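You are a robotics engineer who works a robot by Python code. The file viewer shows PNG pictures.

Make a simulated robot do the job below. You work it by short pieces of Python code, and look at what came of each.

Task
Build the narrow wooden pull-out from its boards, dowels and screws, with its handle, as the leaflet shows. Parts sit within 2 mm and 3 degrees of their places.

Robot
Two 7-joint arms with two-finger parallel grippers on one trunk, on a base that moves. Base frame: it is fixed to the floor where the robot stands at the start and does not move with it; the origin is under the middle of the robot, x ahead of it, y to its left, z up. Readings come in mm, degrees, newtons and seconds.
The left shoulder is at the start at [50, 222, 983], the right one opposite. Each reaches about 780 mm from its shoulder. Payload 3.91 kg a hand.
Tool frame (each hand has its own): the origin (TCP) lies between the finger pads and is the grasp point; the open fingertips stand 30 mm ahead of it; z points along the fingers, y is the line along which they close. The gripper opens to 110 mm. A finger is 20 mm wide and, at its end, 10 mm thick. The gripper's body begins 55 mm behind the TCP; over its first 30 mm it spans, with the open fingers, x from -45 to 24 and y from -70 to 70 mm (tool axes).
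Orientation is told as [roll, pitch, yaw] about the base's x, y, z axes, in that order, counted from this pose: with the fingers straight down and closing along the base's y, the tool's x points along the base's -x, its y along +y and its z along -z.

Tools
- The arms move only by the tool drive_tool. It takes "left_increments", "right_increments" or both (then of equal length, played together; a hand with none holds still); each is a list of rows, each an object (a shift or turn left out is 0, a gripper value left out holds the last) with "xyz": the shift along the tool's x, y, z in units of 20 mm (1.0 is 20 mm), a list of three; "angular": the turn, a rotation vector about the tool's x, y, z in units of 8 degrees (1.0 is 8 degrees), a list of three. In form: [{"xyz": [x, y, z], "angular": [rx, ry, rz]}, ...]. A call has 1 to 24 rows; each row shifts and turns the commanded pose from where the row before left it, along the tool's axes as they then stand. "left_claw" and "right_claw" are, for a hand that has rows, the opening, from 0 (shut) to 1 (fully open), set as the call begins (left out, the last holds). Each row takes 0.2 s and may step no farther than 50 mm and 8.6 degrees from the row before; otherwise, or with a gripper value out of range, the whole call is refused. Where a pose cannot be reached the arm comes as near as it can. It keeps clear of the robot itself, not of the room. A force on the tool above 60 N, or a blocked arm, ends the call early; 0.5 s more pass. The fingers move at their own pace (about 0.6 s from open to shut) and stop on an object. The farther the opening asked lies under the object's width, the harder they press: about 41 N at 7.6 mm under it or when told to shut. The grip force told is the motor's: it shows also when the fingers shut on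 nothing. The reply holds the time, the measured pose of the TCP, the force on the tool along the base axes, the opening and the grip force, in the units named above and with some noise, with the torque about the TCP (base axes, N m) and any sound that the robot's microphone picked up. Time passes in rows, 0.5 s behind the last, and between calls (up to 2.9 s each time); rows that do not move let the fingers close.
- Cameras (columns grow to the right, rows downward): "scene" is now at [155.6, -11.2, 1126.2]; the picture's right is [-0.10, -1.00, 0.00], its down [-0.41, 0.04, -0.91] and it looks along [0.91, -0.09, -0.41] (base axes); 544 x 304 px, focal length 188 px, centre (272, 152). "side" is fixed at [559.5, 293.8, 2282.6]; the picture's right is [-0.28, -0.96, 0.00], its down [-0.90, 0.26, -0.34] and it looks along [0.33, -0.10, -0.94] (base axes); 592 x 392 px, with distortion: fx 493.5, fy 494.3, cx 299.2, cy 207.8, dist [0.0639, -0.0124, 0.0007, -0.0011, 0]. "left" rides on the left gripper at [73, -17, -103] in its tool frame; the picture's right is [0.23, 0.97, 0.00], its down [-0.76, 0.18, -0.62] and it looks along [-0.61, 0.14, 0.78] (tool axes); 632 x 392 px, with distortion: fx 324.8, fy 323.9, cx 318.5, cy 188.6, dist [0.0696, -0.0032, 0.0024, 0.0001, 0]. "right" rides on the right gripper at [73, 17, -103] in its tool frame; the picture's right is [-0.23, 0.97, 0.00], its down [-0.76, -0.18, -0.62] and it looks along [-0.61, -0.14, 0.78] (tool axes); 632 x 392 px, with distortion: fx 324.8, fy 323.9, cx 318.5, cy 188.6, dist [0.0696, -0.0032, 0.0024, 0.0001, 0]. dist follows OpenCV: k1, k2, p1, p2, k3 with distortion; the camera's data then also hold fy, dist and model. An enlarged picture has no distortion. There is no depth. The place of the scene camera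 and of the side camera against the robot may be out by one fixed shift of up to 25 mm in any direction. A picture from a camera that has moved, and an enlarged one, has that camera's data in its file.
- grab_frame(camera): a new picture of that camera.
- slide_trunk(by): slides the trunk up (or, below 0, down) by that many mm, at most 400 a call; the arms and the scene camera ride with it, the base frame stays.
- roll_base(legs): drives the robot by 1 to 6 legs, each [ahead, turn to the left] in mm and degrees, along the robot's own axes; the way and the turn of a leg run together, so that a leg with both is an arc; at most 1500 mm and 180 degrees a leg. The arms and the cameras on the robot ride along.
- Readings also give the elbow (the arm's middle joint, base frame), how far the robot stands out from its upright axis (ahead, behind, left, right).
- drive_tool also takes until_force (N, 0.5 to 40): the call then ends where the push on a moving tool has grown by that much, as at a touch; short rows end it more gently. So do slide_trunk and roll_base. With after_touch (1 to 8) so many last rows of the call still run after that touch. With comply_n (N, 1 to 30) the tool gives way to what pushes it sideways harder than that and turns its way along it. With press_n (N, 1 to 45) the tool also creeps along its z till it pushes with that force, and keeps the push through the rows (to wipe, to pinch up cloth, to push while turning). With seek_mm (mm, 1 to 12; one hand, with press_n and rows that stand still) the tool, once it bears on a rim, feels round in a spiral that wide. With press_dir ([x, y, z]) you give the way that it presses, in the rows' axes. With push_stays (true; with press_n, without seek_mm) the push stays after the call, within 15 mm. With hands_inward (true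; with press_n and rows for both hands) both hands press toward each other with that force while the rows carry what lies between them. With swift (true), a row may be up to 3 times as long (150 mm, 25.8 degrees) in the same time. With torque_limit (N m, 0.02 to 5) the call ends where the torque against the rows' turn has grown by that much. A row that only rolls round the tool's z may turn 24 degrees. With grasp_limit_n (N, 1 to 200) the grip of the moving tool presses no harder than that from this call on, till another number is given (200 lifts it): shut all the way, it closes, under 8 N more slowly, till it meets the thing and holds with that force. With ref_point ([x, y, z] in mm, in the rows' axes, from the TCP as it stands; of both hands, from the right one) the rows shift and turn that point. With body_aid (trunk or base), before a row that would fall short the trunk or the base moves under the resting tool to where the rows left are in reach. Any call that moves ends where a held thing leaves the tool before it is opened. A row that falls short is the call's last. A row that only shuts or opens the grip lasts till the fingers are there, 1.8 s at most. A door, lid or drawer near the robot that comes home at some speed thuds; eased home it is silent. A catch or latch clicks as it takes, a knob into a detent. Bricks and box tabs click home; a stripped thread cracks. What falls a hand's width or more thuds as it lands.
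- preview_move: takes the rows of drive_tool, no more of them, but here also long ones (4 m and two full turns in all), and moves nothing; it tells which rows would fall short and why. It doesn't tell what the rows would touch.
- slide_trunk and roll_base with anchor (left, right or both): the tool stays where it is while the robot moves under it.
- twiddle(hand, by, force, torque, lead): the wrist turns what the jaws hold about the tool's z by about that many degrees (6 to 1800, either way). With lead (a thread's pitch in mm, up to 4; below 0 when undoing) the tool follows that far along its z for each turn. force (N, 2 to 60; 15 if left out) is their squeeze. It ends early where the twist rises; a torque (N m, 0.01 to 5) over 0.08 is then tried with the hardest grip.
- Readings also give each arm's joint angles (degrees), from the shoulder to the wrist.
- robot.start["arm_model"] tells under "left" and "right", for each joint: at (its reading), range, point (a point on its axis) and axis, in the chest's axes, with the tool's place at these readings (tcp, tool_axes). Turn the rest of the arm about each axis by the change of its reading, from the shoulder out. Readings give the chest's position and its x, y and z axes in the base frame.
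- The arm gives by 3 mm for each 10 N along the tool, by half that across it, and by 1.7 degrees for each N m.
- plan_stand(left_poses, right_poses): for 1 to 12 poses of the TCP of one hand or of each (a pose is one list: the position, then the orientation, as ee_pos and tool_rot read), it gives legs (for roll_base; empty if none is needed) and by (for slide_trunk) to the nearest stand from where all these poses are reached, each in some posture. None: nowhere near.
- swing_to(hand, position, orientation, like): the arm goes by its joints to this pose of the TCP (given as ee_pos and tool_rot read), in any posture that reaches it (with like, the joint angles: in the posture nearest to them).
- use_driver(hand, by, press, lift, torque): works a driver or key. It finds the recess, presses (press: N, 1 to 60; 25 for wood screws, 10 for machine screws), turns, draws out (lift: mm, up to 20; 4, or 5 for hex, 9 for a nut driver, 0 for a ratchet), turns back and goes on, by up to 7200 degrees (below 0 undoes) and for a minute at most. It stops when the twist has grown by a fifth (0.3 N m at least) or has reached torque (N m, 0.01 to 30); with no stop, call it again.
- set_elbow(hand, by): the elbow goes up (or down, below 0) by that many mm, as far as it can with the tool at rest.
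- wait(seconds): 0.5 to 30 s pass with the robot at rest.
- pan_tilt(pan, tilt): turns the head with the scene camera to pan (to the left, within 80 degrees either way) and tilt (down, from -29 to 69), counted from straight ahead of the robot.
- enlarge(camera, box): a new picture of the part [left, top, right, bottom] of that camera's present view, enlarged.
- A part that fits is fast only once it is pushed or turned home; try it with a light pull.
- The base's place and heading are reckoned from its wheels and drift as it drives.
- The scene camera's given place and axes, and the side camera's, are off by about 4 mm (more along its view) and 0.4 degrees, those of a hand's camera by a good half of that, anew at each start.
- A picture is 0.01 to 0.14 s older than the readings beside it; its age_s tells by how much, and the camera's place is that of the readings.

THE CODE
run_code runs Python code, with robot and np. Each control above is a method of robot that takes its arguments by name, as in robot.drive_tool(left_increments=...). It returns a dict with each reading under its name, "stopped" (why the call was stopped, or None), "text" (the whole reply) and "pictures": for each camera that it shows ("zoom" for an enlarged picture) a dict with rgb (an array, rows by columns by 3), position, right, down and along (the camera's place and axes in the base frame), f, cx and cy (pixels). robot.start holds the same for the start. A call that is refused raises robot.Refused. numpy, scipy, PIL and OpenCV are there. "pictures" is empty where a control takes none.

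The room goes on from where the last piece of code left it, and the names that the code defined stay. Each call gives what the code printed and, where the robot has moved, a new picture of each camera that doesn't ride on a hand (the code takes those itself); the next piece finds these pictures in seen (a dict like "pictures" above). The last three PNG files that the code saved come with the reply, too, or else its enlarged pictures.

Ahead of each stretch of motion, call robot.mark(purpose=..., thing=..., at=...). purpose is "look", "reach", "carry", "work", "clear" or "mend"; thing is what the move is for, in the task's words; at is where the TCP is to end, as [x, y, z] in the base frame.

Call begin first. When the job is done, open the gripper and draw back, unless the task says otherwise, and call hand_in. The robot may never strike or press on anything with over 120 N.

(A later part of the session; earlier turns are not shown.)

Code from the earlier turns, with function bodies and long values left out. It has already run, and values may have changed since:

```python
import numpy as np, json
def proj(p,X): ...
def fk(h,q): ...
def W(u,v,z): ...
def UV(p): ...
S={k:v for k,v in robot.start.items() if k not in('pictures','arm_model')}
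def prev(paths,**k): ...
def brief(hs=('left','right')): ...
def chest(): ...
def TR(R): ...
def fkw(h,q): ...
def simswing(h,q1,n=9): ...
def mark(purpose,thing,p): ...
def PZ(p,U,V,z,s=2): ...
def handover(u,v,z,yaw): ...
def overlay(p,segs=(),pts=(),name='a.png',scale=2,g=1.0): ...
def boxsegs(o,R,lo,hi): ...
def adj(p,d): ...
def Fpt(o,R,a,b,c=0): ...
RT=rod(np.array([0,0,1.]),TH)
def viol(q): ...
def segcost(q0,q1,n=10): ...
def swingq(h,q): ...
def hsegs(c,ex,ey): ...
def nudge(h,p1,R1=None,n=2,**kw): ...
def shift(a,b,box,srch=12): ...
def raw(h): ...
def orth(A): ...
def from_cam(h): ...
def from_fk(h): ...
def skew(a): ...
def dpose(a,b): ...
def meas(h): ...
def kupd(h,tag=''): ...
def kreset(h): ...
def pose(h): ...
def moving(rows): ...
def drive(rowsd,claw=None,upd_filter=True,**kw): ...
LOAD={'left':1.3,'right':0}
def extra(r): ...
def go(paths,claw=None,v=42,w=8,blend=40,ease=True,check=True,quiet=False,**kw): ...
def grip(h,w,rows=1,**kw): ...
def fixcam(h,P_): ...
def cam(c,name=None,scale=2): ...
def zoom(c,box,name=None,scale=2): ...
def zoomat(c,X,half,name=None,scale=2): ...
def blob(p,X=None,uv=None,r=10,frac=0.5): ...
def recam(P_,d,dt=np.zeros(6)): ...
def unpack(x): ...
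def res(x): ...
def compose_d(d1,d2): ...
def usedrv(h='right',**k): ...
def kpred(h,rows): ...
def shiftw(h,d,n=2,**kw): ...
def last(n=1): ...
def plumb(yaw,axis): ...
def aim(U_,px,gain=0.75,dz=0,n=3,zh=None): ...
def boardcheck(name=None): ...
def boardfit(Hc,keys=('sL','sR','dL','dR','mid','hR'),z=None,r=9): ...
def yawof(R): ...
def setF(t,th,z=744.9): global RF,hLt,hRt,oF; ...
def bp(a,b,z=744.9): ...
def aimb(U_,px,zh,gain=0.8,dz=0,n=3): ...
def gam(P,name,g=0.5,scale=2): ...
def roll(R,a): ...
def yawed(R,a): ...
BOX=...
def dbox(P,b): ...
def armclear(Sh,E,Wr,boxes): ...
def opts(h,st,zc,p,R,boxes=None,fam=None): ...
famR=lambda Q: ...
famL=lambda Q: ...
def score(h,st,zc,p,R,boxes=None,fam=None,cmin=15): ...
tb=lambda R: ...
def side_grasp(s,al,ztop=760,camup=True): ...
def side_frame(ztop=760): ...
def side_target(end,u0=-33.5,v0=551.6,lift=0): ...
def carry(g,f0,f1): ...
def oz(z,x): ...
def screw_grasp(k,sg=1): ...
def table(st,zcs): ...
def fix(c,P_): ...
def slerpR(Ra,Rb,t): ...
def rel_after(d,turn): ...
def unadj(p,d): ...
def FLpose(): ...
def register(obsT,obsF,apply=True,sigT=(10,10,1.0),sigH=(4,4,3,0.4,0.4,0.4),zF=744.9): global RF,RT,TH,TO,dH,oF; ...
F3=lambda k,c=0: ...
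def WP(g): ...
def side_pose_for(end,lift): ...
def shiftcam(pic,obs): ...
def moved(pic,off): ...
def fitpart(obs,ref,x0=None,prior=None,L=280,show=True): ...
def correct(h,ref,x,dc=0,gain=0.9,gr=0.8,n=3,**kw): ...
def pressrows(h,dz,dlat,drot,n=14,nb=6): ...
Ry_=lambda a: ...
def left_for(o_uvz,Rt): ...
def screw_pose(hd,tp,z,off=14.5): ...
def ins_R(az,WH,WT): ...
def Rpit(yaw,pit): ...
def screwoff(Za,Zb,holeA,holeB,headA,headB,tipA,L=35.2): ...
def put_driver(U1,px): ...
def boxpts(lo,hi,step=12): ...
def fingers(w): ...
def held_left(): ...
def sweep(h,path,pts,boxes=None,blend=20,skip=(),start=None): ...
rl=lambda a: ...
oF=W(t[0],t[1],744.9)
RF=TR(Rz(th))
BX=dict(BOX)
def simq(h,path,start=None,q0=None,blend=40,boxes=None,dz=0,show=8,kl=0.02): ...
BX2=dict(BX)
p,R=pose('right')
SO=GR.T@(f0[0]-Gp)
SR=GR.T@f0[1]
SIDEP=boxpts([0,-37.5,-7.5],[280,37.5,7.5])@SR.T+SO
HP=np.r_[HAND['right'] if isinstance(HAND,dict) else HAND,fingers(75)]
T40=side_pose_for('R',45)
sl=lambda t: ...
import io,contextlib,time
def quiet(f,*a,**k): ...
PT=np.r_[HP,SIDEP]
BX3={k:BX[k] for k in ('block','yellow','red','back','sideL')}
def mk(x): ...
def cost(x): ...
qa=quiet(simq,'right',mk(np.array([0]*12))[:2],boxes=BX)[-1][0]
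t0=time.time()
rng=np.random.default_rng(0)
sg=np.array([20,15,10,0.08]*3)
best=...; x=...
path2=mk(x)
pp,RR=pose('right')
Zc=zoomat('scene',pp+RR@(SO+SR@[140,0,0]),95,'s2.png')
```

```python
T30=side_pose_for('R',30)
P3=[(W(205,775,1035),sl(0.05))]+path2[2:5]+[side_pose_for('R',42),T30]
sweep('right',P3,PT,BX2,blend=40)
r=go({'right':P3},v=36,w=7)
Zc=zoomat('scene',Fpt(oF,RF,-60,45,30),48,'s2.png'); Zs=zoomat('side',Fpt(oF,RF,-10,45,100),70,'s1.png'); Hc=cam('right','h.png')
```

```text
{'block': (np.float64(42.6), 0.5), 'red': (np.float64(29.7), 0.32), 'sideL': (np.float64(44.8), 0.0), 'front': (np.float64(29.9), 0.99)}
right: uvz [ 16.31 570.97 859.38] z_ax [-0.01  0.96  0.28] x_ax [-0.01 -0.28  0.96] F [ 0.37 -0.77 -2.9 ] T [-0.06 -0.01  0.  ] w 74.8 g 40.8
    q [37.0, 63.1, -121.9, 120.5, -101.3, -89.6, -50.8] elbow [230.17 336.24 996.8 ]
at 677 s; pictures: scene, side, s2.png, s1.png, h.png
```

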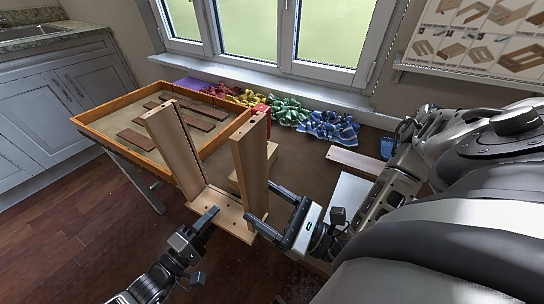

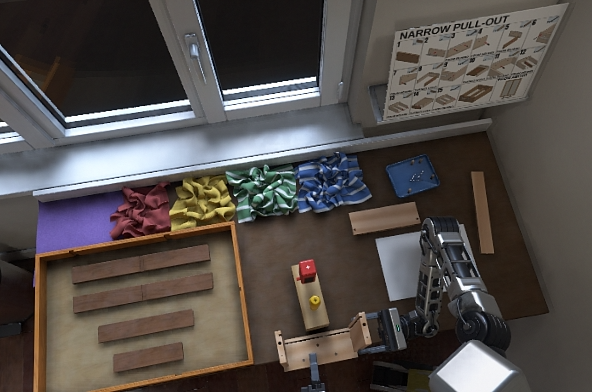

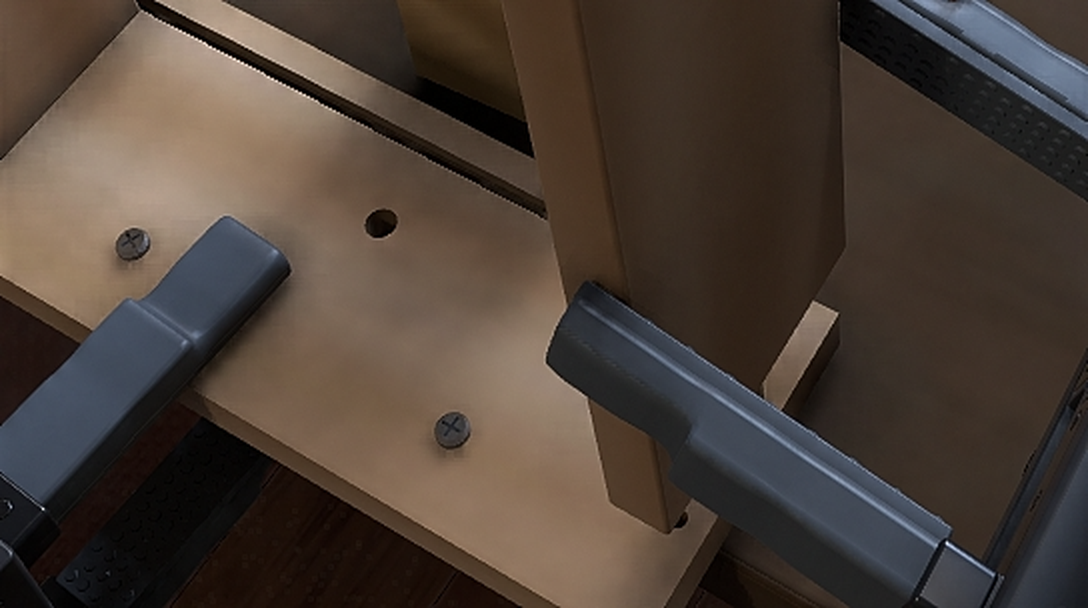

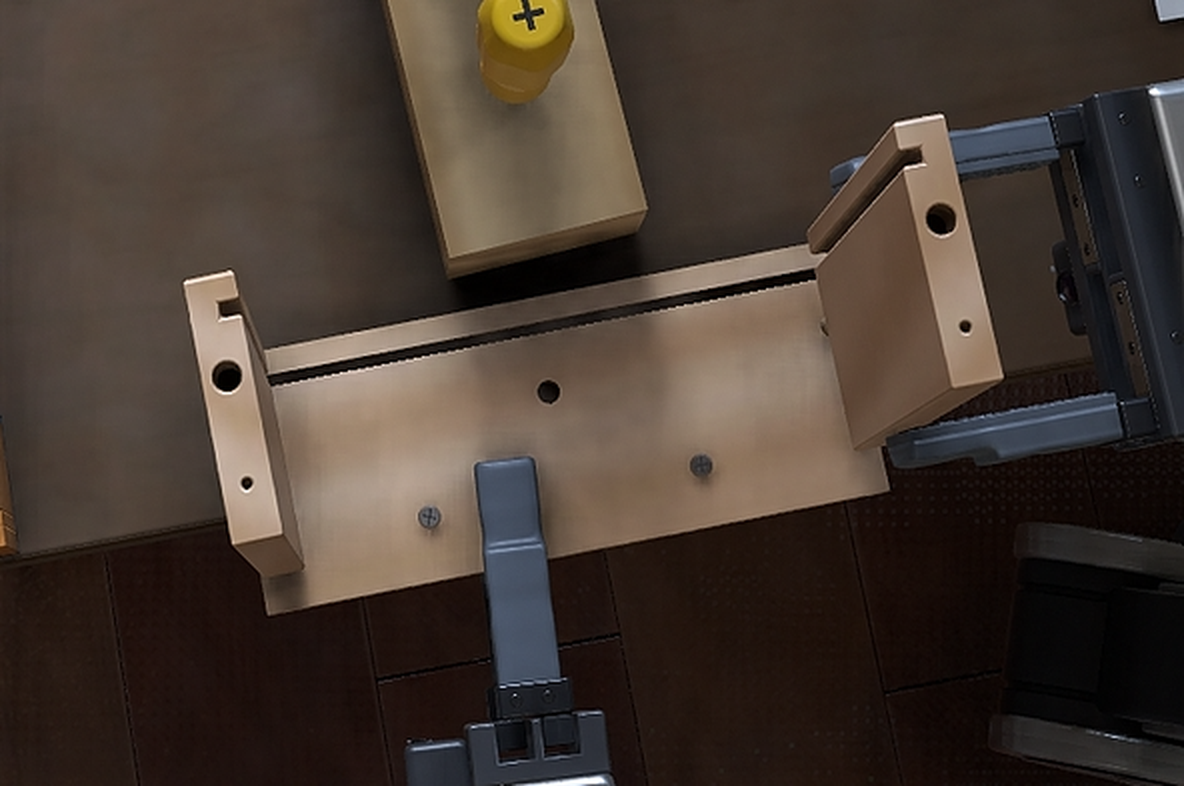

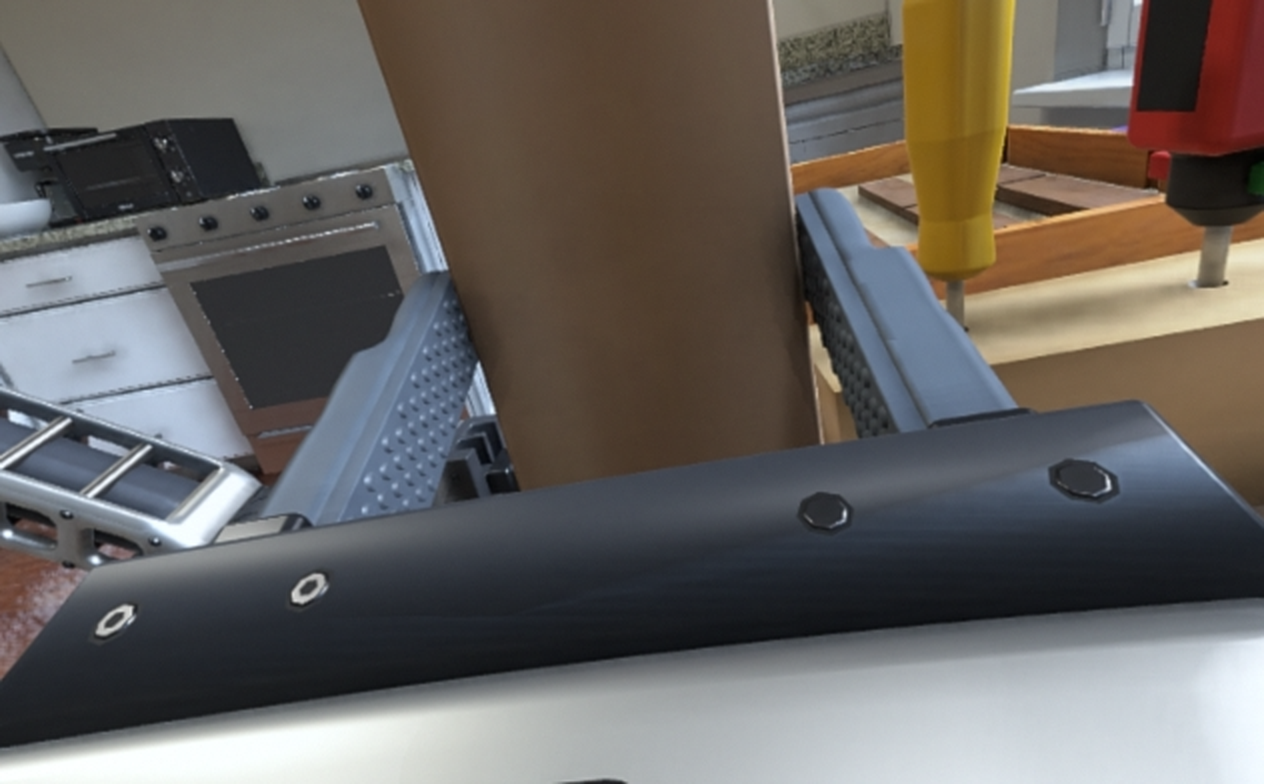

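```python
pp,RR=pose('right'); Wr=pp-190*RR[:,2]; print(UV(Wr))
x_,R_,P_=fkw('right',np.array(S['right_joint angles'])); _,_,_,A_=fk('right',np.array(S['right_joint angles'])); ax6=chest()[1]@A_[5]; print('axis6',RT.T@ax6)
Zw=zoomat('side',Wr,35,'s1.png'); Zw2=zoomat('scene',Wr,60,'s2.png')
for Z_ in (Zw,Zw2):
    print([(k,(proj(Z_,Wr+ax6*k)*2).round().tolist()) for k in (-35,0,35)], 'px/mm',2*Z_['f']/((Wr-Z_['position'])@Z_['along']))
```

```text
[ 18.44 388.62 806.06]
axis6 [-0.64 -0.22  0.74]
[(-35, [479.0, 288.0]), (0, [593.0, 392.0]), (35, [711.0, 501.0])] px/mm 5.900223654887338
[(-35, [499.0, 229.0]), (0, [544.0, 304.0]), (35, [597.0, 394.0])] px/mm 4.6425354668992735
at 680 s; pictures: s1.png, s2.png
```

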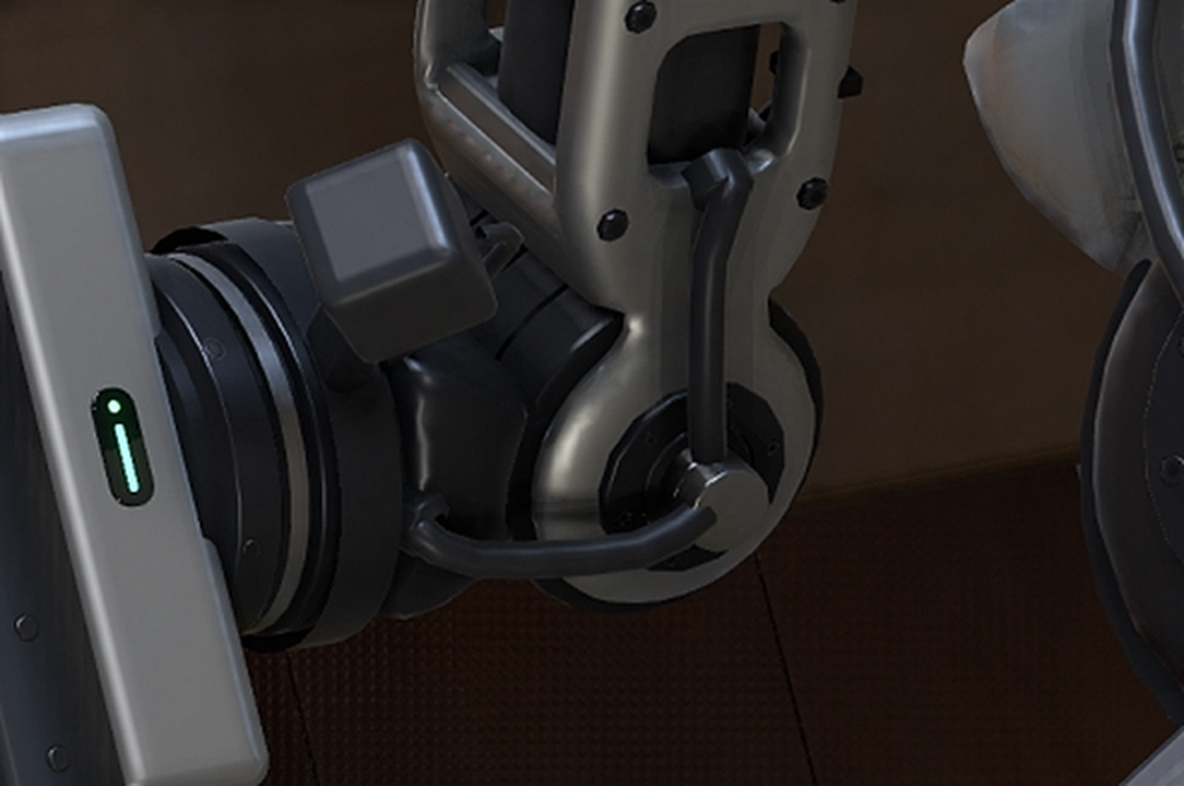

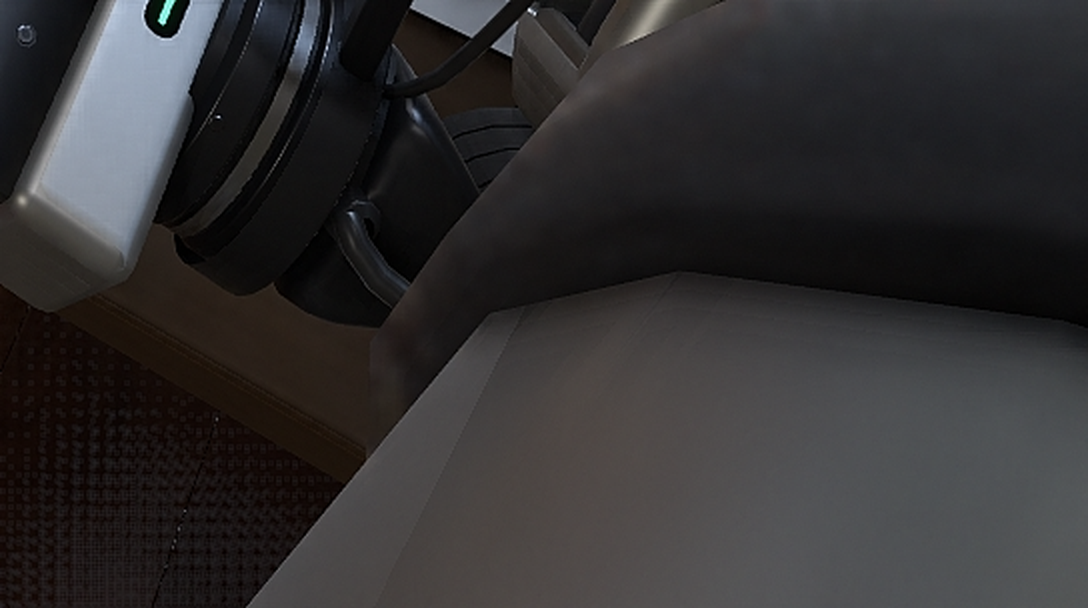

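```python
Zt=zoomat('scene',Fpt(oF,RF,-10,45,295),65,'s2.png')
for X in ((102.5,57.9,280),(102.5,27.9,280),(-102.5,57.9,310),(-102.5,27.9,310)): print(X,(proj(Zt,Fpt(oF,RF,*X))*2).round(),(proj(Zs,Fpt(oF,RF,*X))*2).round())
Hl=cam('left','h.png')
```

```text
(102.5, 57.9, 280) [239. 199.] [227. 374.]
(102.5, 27.9, 280) [123. 261.] [244. 481.]
(-102.5, 57.9, 310) [974. 339.] [941. 231.]
(-102.5, 27.9, 310) [871. 435.] [965. 339.]
at 682 s; pictures: s2.png, h.png
```

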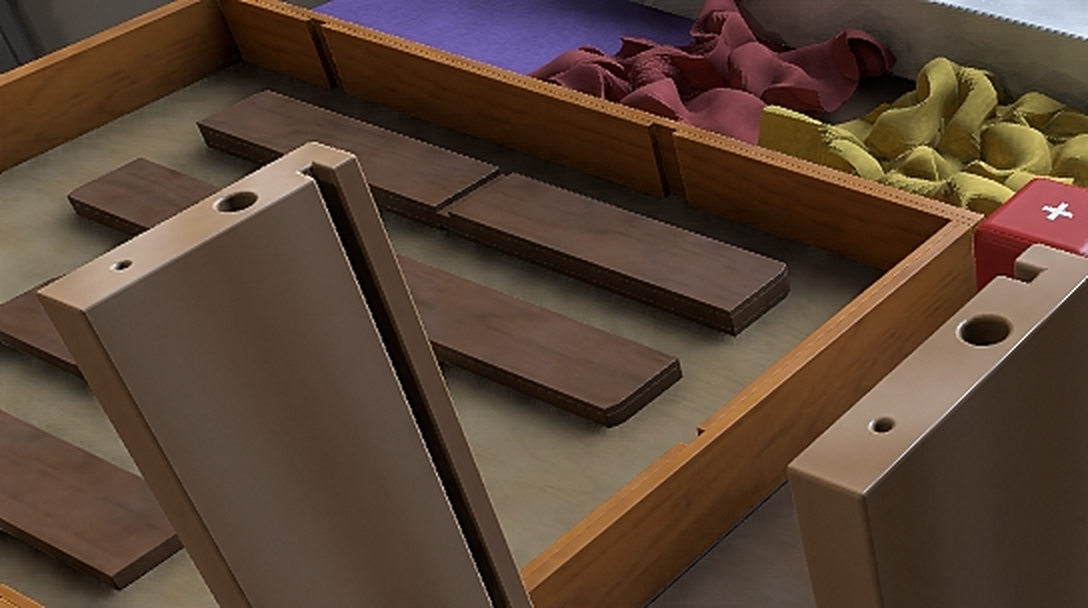

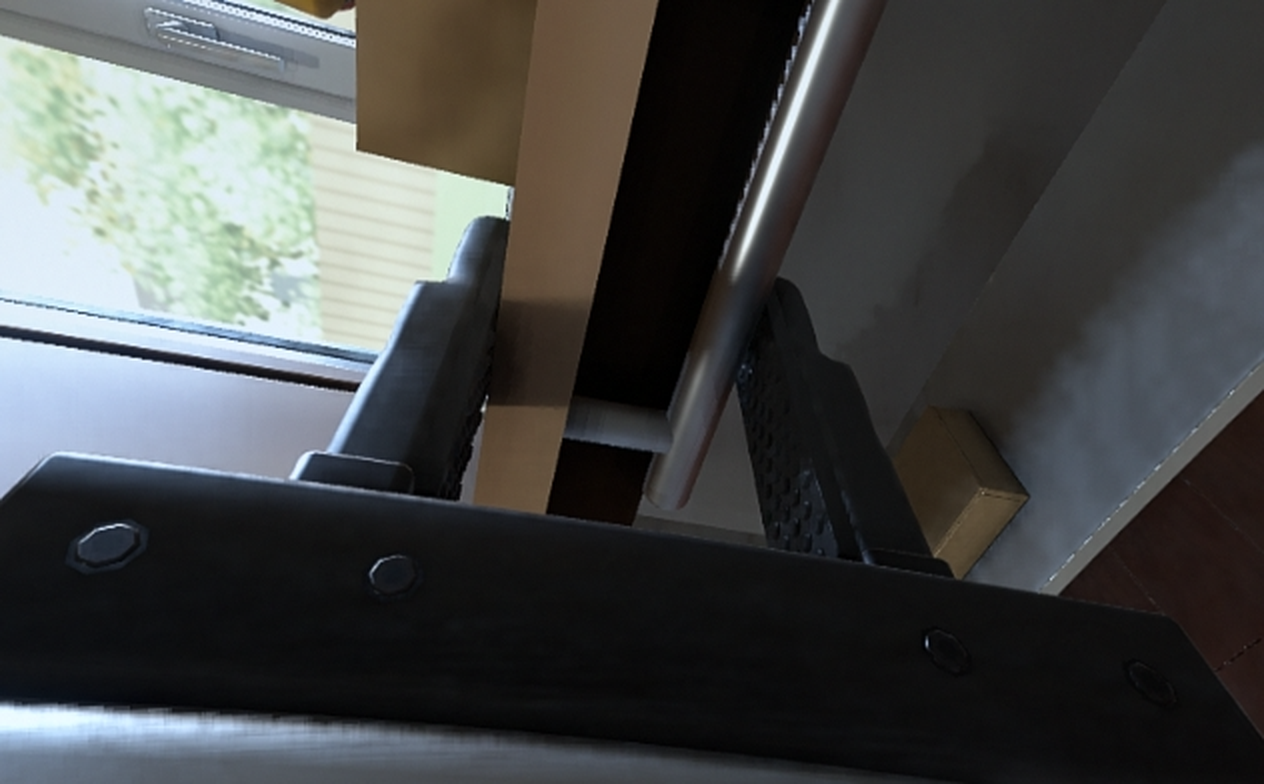

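```python
Zc2,offc=shiftcam(Zc,[(381,223,F3('mid')),(839,313,F3('BR'))]); Zs2,offs=shiftcam(Zs,[(548,391,F3('mid')),(889,490,F3('TR')),(268,615,F3('TL'))])
Zt2=moved(Zt,offc)
print('left top residual', [(np.array(q)-proj(Z_,Fpt(oF,RF,*X))*2).round(1) for Z_,q,X in ((Zt2,(236,202),(102.5,57.9,280)),(Zt2,(121,265),(102.5,27.9,280)),(Zs2,(227,376),(102.5,57.9,280)),(Zs2,(247,483),(102.5,27.9,280)))])
REF=(-102.46,57.94,0)
obs=[(Zc2,610,500,(-95,12,0),0.4),(Zc2,668,534,(-110,12,0),0.4),(Zc2,845,246,(-110,86.9,0),0.4),
     (Zs2,940,219,(-102.5,57.9,280),0.6),(Zs2,965,326,(-102.5,27.9,280),0.6),(Zs2,855,447,(-95,12,0),0.5),(Zs2,808,233,(-95,86.9,0),0.6),
     (Zt2,985,329,(-102.5,57.9,280),0.7),(Zt2,882,425,(-102.5,27.9,280),0.7)]
x=fitpart(obs,REF,x0=[0,0,30,0,0,0],prior=[10,10,1.2,3,3,3])
```

```text
cam shift [ 1.03 -0.43 -0.  ]
cam shift [ 0.78 -1.9   0.  ]
left top residual [array([-8. ,  4.7]), array([-7.2,  5.6]), array([-5.9,  6.4]), array([-3.5,  5.7])]
shift b,a,c [ 2.44 -1.57 29.77] turn [-0.54  0.06  0.17] dL -0.29 sd [0.26 0.25 0.59 0.09 0.09 0.31 0.69]
res [[-0.2, 0.1], [0.5, 0.2], [0.7, -0.5], [0.2, -0.2], [-0.0, -0.0], [-0.6, 1.6], [-0.6, -0.6], [-0.3, 0.2], [0.1, -0.2]]
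at 682 s; pictures: none, as the robot has not moved
```

```python
x[3]=x[3]*0.6; x[4]+=0.25
r=correct('right',REF,x,dc=-7.3)
Zc=zoomat('scene',Fpt(oF,RF,-80,45,20),36,'s2.png'); Zs=zoomat('side',Fpt(oF,RF,-60,45,120),45,'s1.png')
```

```text
right: uvz [ 13.3  572.04 851.28] z_ax [-0.01  0.96  0.28] x_ax [-0.01 -0.28  0.96] F [-0.31  0.07 -2.7 ] T [-0.03  0.05 -0.01] w 74.8 g 41.0
    q [36.1, 61.3, -121.5, 118.7, -101.0, -90.3, -50.9] elbow [228.09 340.37 991.9 ]
at 685 s; pictures: scene, side, s2.png, s1.png
```

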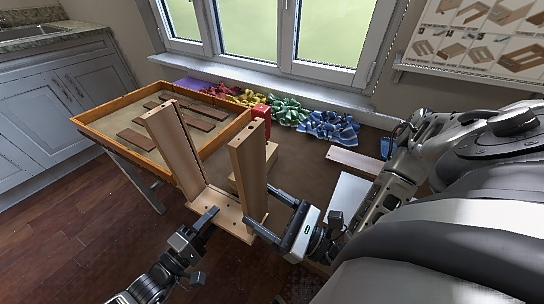

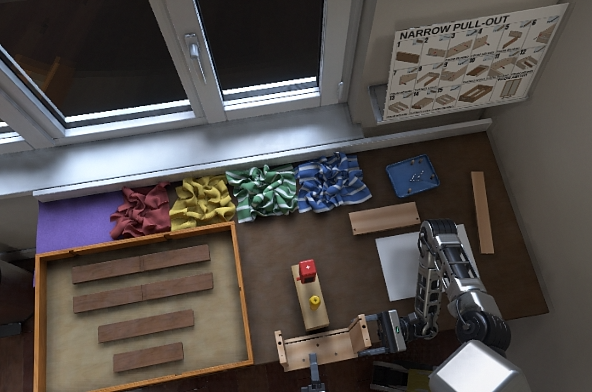

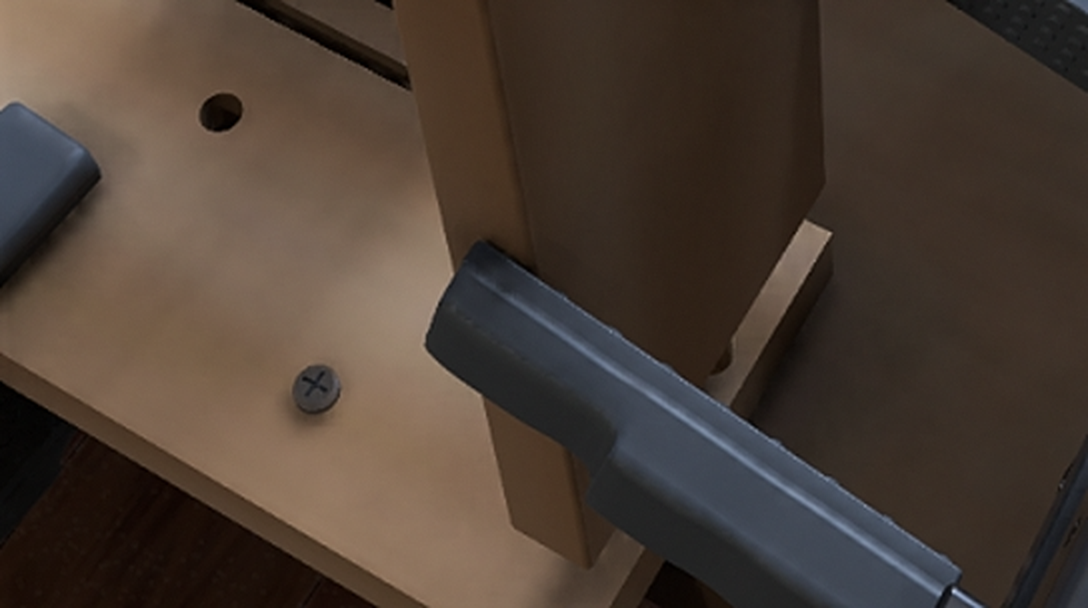

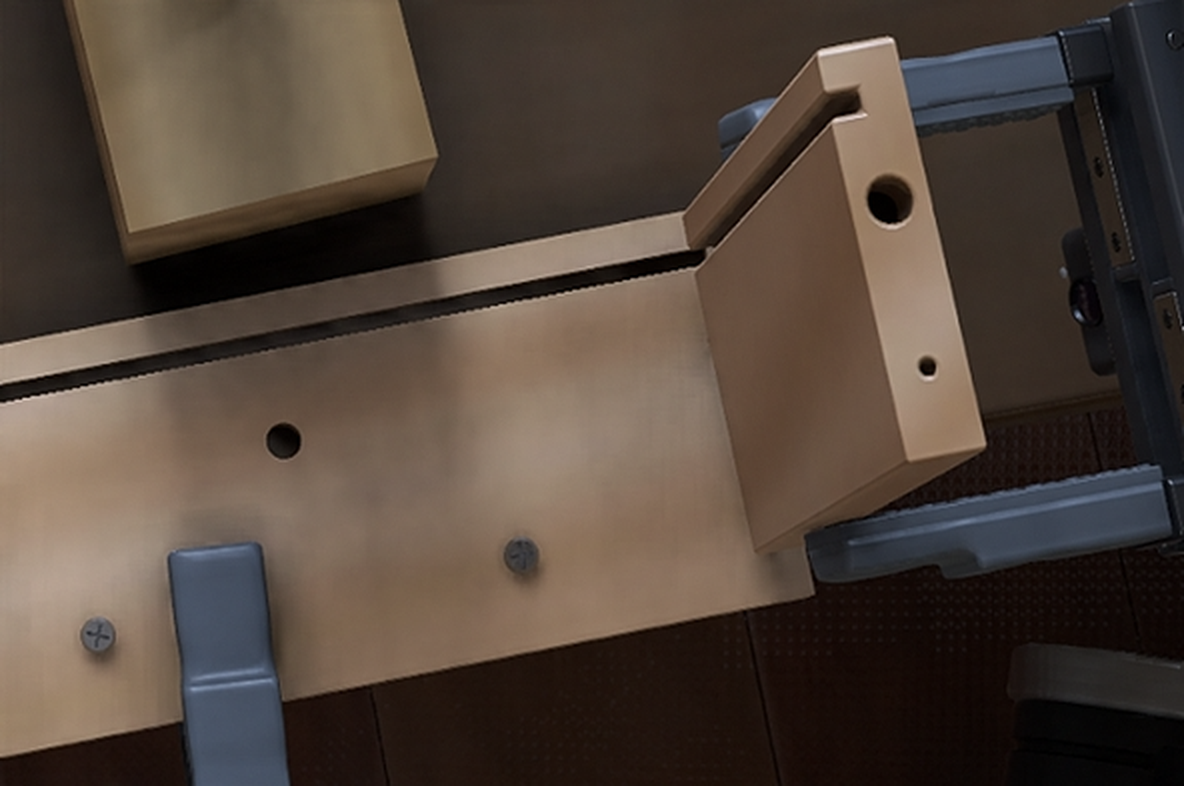

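```python
Zc2,offc=shiftcam(Zc,[(221,112,F3('mid')),(832,233,F3('BR'))]); Zs2,offs=shiftcam(Zs,[(283,441,F3('mid')),(814,595,F3('TR'))])
obs=[(Zc2,513,524,(-95,12,0),0.4),(Zc2,590,570,(-110,12,0),0.4),(Zc2,826,185,(-110,86.9,0),0.4),
     (Zs2,889,199,(-102.5,57.9,280),0.6),(Zs2,927,367,(-102.5,27.9,280),0.6),(Zs2,758,554,(-95,12,0),0.5),(Zs2,683,212,(-95,86.9,0),0.6)]
x=fitpart(obs,REF,x0=[0,0,22,0,0,0],prior=[10,10,1.0,3,3,3])
```

```text
cam shift [ 0.96 -0.4   0.  ]
cam shift [ 1.22 -1.56  0.  ]
shift b,a,c [-1.93 -1.07 22.44] turn [-0.57  0.03  0.15] dL -0.04 sd [0.26 0.26 0.64 0.11 0.1  0.31 1.  ]
res [[-0.3, 0.3], [0.3, 0.4], [0.6, -0.6], [0.1, -0.0], [-0.1, -0.2], [-0.8, 0.4], [-0.3, 0.3]]
at 685 s; pictures: none, as the robot has not moved
```

```python
x[3]=0; x[4]=0; x[5]=0
r=correct('right',REF,x,dc=-1.0,gain=0.85,n=2)
Zc=zoomat('scene',Fpt(oF,RF,-80,45,20),36,'s2.png'); Zs=zoomat('side',Fpt(oF,RF,-60,45,120),45,'s1.png')
```

```text
right: uvz [ 14.72 572.84 850.26] z_ax [-0.01  0.96  0.28] x_ax [-0.01 -0.28  0.96] F [ 0.27  0.33 -2.2 ] T [-0.06 -0.02 -0.02] w 74.8 g 40.6
    q [36.2, 61.5, -121.4, 118.5, -100.9, -90.1, -50.4] elbow [225.43 340.93 990.7 ]
at 688 s; pictures: scene, side, s2.png, s1.png
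```

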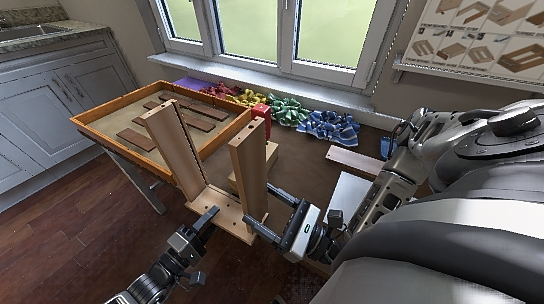

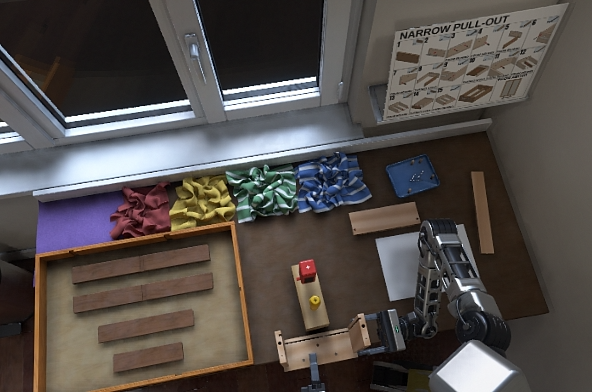

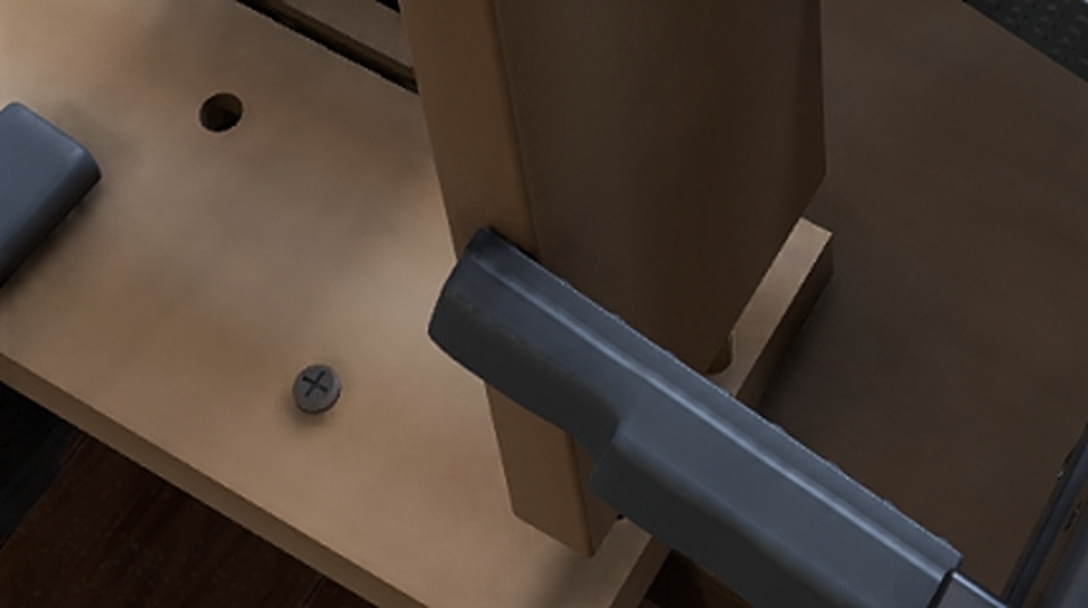

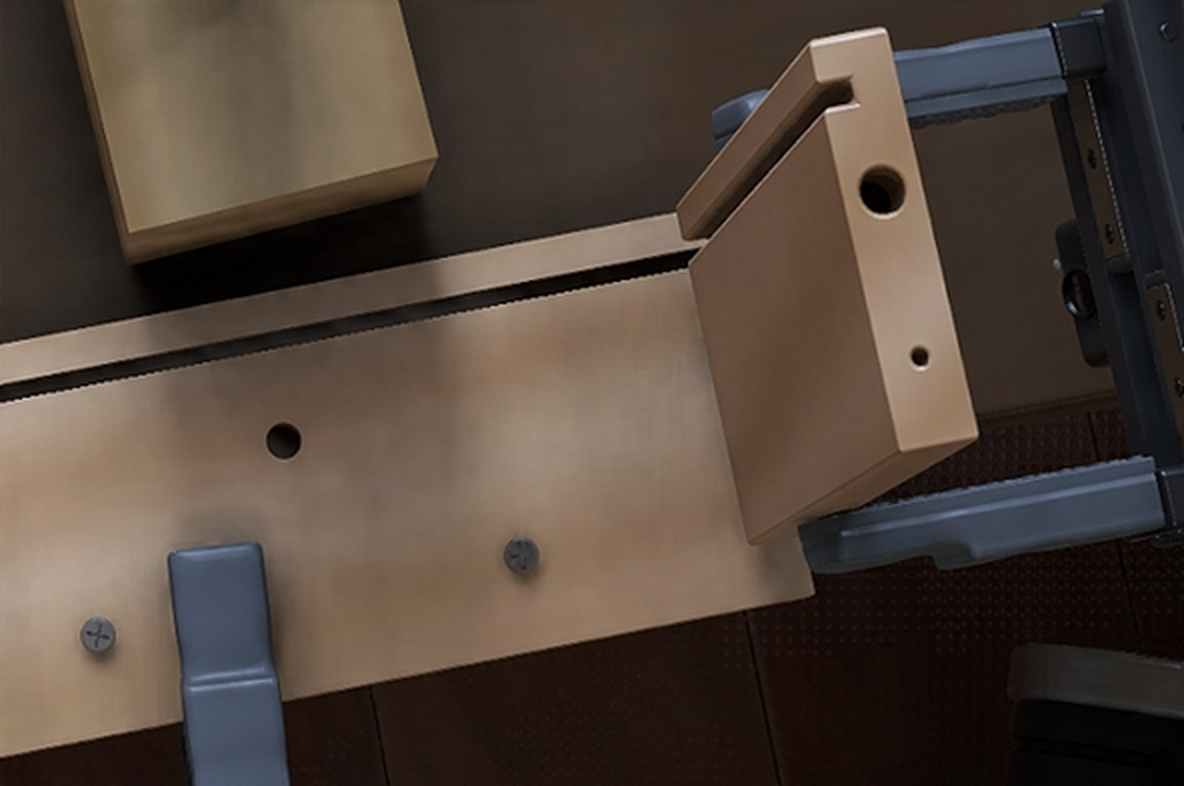

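```python
p,R=pose('right'); z0=p[2]; mark('work','second side',p+[0,0,-21.5])
r=drive({'right':pressrows('right',10,[0,0,0],[0,0,0],n=7)},until_force=16); print(UV(raw('right')[0]),raw('right')[0][2]-z0); brief()
```

```text
[ 15.63 572.67 841.8 ] -8.45818560598957
left: uvz [-29.66 724.83 719.85] z_ax [ 1.   -0.07  0.01] x_ax [-0.07 -1.   -0.  ] F [-0.62  0.15  4.2 ] T [0.02 0.02 0.  ] w 50.4 g 41.2
    q [40.9, 14.8, -99.0, 63.1, -141.7, -37.0, -80.6] elbow [-441.1  705.5  898.5]
right: uvz [ 14.72 572.84 840.26] z_ax [-0.01  0.96  0.28] x_ax [-0.01 -0.28  0.96] F [ 1.83 -2.45  7.3 ] T [-0.06 -0.09 -0.03] w 74.8 g 40.4
    q [35.3, 60.1, -121.0, 116.1, -101.1, -91.2, -49.8] elbow [223.2  343.34 982.3 ]
at 690 s; pictures: scene, side
```

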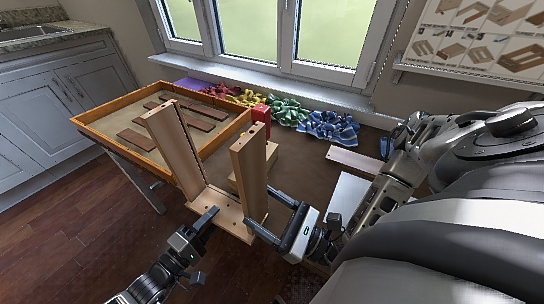

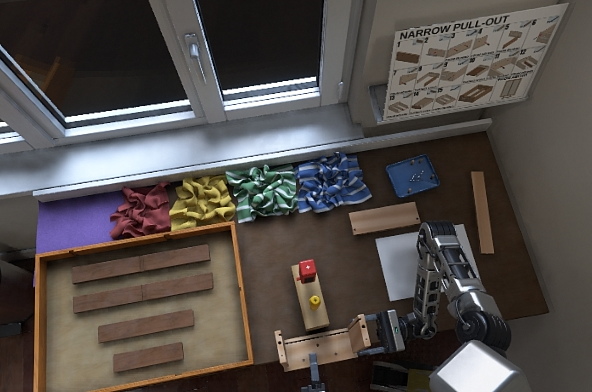

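```python
Zc=zoomat('scene',Fpt(oF,RF,-80,45,20),36,'s2.png'); Zs=zoomat('side',Fpt(oF,RF,-60,45,120),45,'s1.png')
```

```text
at 692 s; pictures: s2.png, s1.png
```

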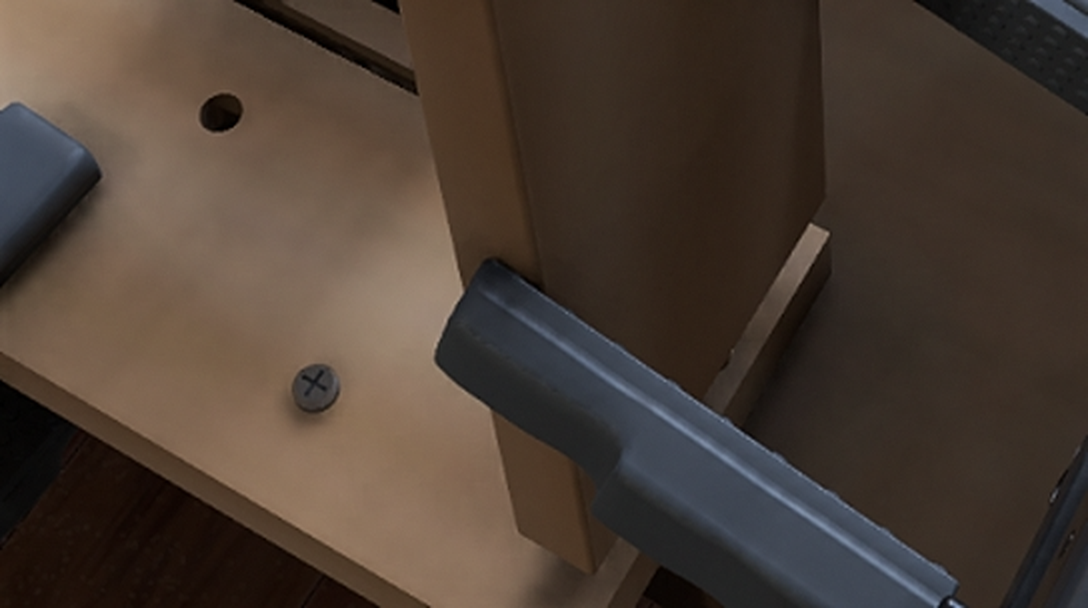

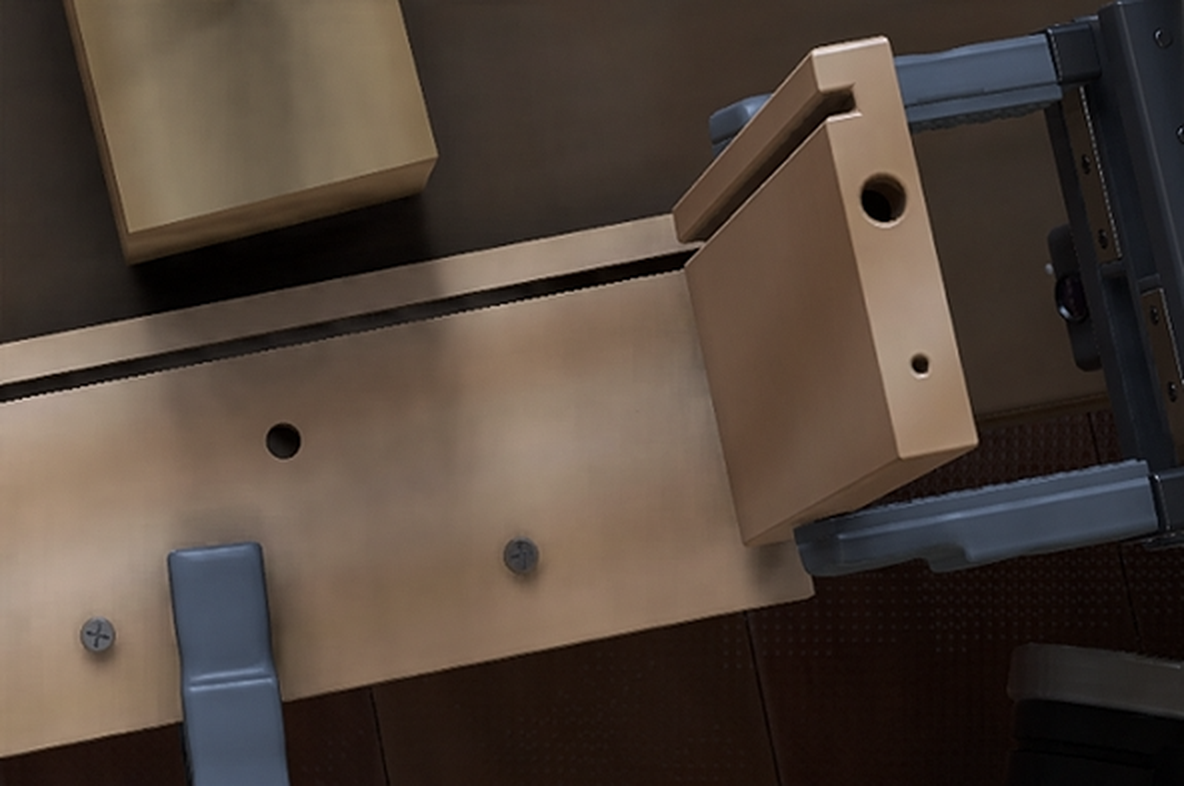

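```python
Zc2,offc=shiftcam(Zc,[(221,112,F3('mid')),(831,233,F3('BR'))]); Zs2,offs=shiftcam(Zs,[(283,441,F3('mid')),(814,595,F3('TR'))])
obs=[(Zc2,519,532,(-95,12,0),0.4),(Zc2,594,577,(-110,12,0),0.4),(Zc2,826,198,(-110,86.9,0),0.4),
     (Zs2,883,199,(-102.5,57.9,280),0.6),(Zs2,920,364,(-102.5,27.9,280),0.6),(Zs2,745,545,(-95,12,0),0.5),(Zs2,672,210,(-95,86.9,0),0.6)]
x=fitpart(obs,REF,x0=[0,0,14,0,0,0],prior=[0.5,0.5,3,3,3,3])
dlat=RT@np.array([0.8,-1.0,0])
r=drive({'right':pressrows('right',19,dlat,RF@np.array([0,0,-x[5]*0.7]),n=14)},until_force=21); print(UV(raw('right')[0]),raw('right')[0][2]-z0); brief()
Zc=zoomat('scene',Fpt(oF,RF,-80,45,20),36,'s2.png'); Zs=zoomat('side',Fpt(oF,RF,-60,45,120),45,'s1.png')
```

```text
cam shift [ 1.02 -0.36  0.  ]
cam shift [ 1.22 -1.56  0.  ]
shift b,a,c [ 0.19  0.08 13.48] turn [-0.28 -0.17  0.07] dL -0.05 sd [0.25 0.23 0.74 0.11 0.1  0.31 1.  ]
res [[-0.3, 0.2], [0.3, 0.4], [0.6, -0.6], [0.0, -0.2], [-0.0, -0.0], [-0.5, 1.0], [-0.2, -0.2]]
STOPPED stopped in row 14 (right hand): the force on the tool changed by as much as was asked; the
[ 16.48 574.46 831.9 ] -18.358185605989547
left: uvz [-29.66 724.83 719.85] z_ax [ 1.   -0.07  0.01] x_ax [-0.07 -1.   -0.  ] F [-0.15 -0.62  3.2 ] T [ 0.01 -0.06  0.05] w 50.4 g 40.4
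    q [40.9, 14.9, -98.9, 63.4, -141.6, -36.8, -80.8] elbow [-443.01  709.95  900.2 ]
right: uvz [ 15.18 573.99 832.19] z_ax [-0.01  0.95  0.32] x_ax [-0.   -0.32  0.95] F [-0.74 -0.67 -2.4 ] T [ 0.12  0.08 -0.02] w 74.8 g 40.8
    q [33.8, 57.9, -119.8, 112.2, -102.2, -93.3, -47.8] elbow [216.77 350.19 971.3 ]
at 698 s; pictures: scene, side, s2.png, s1.png
```

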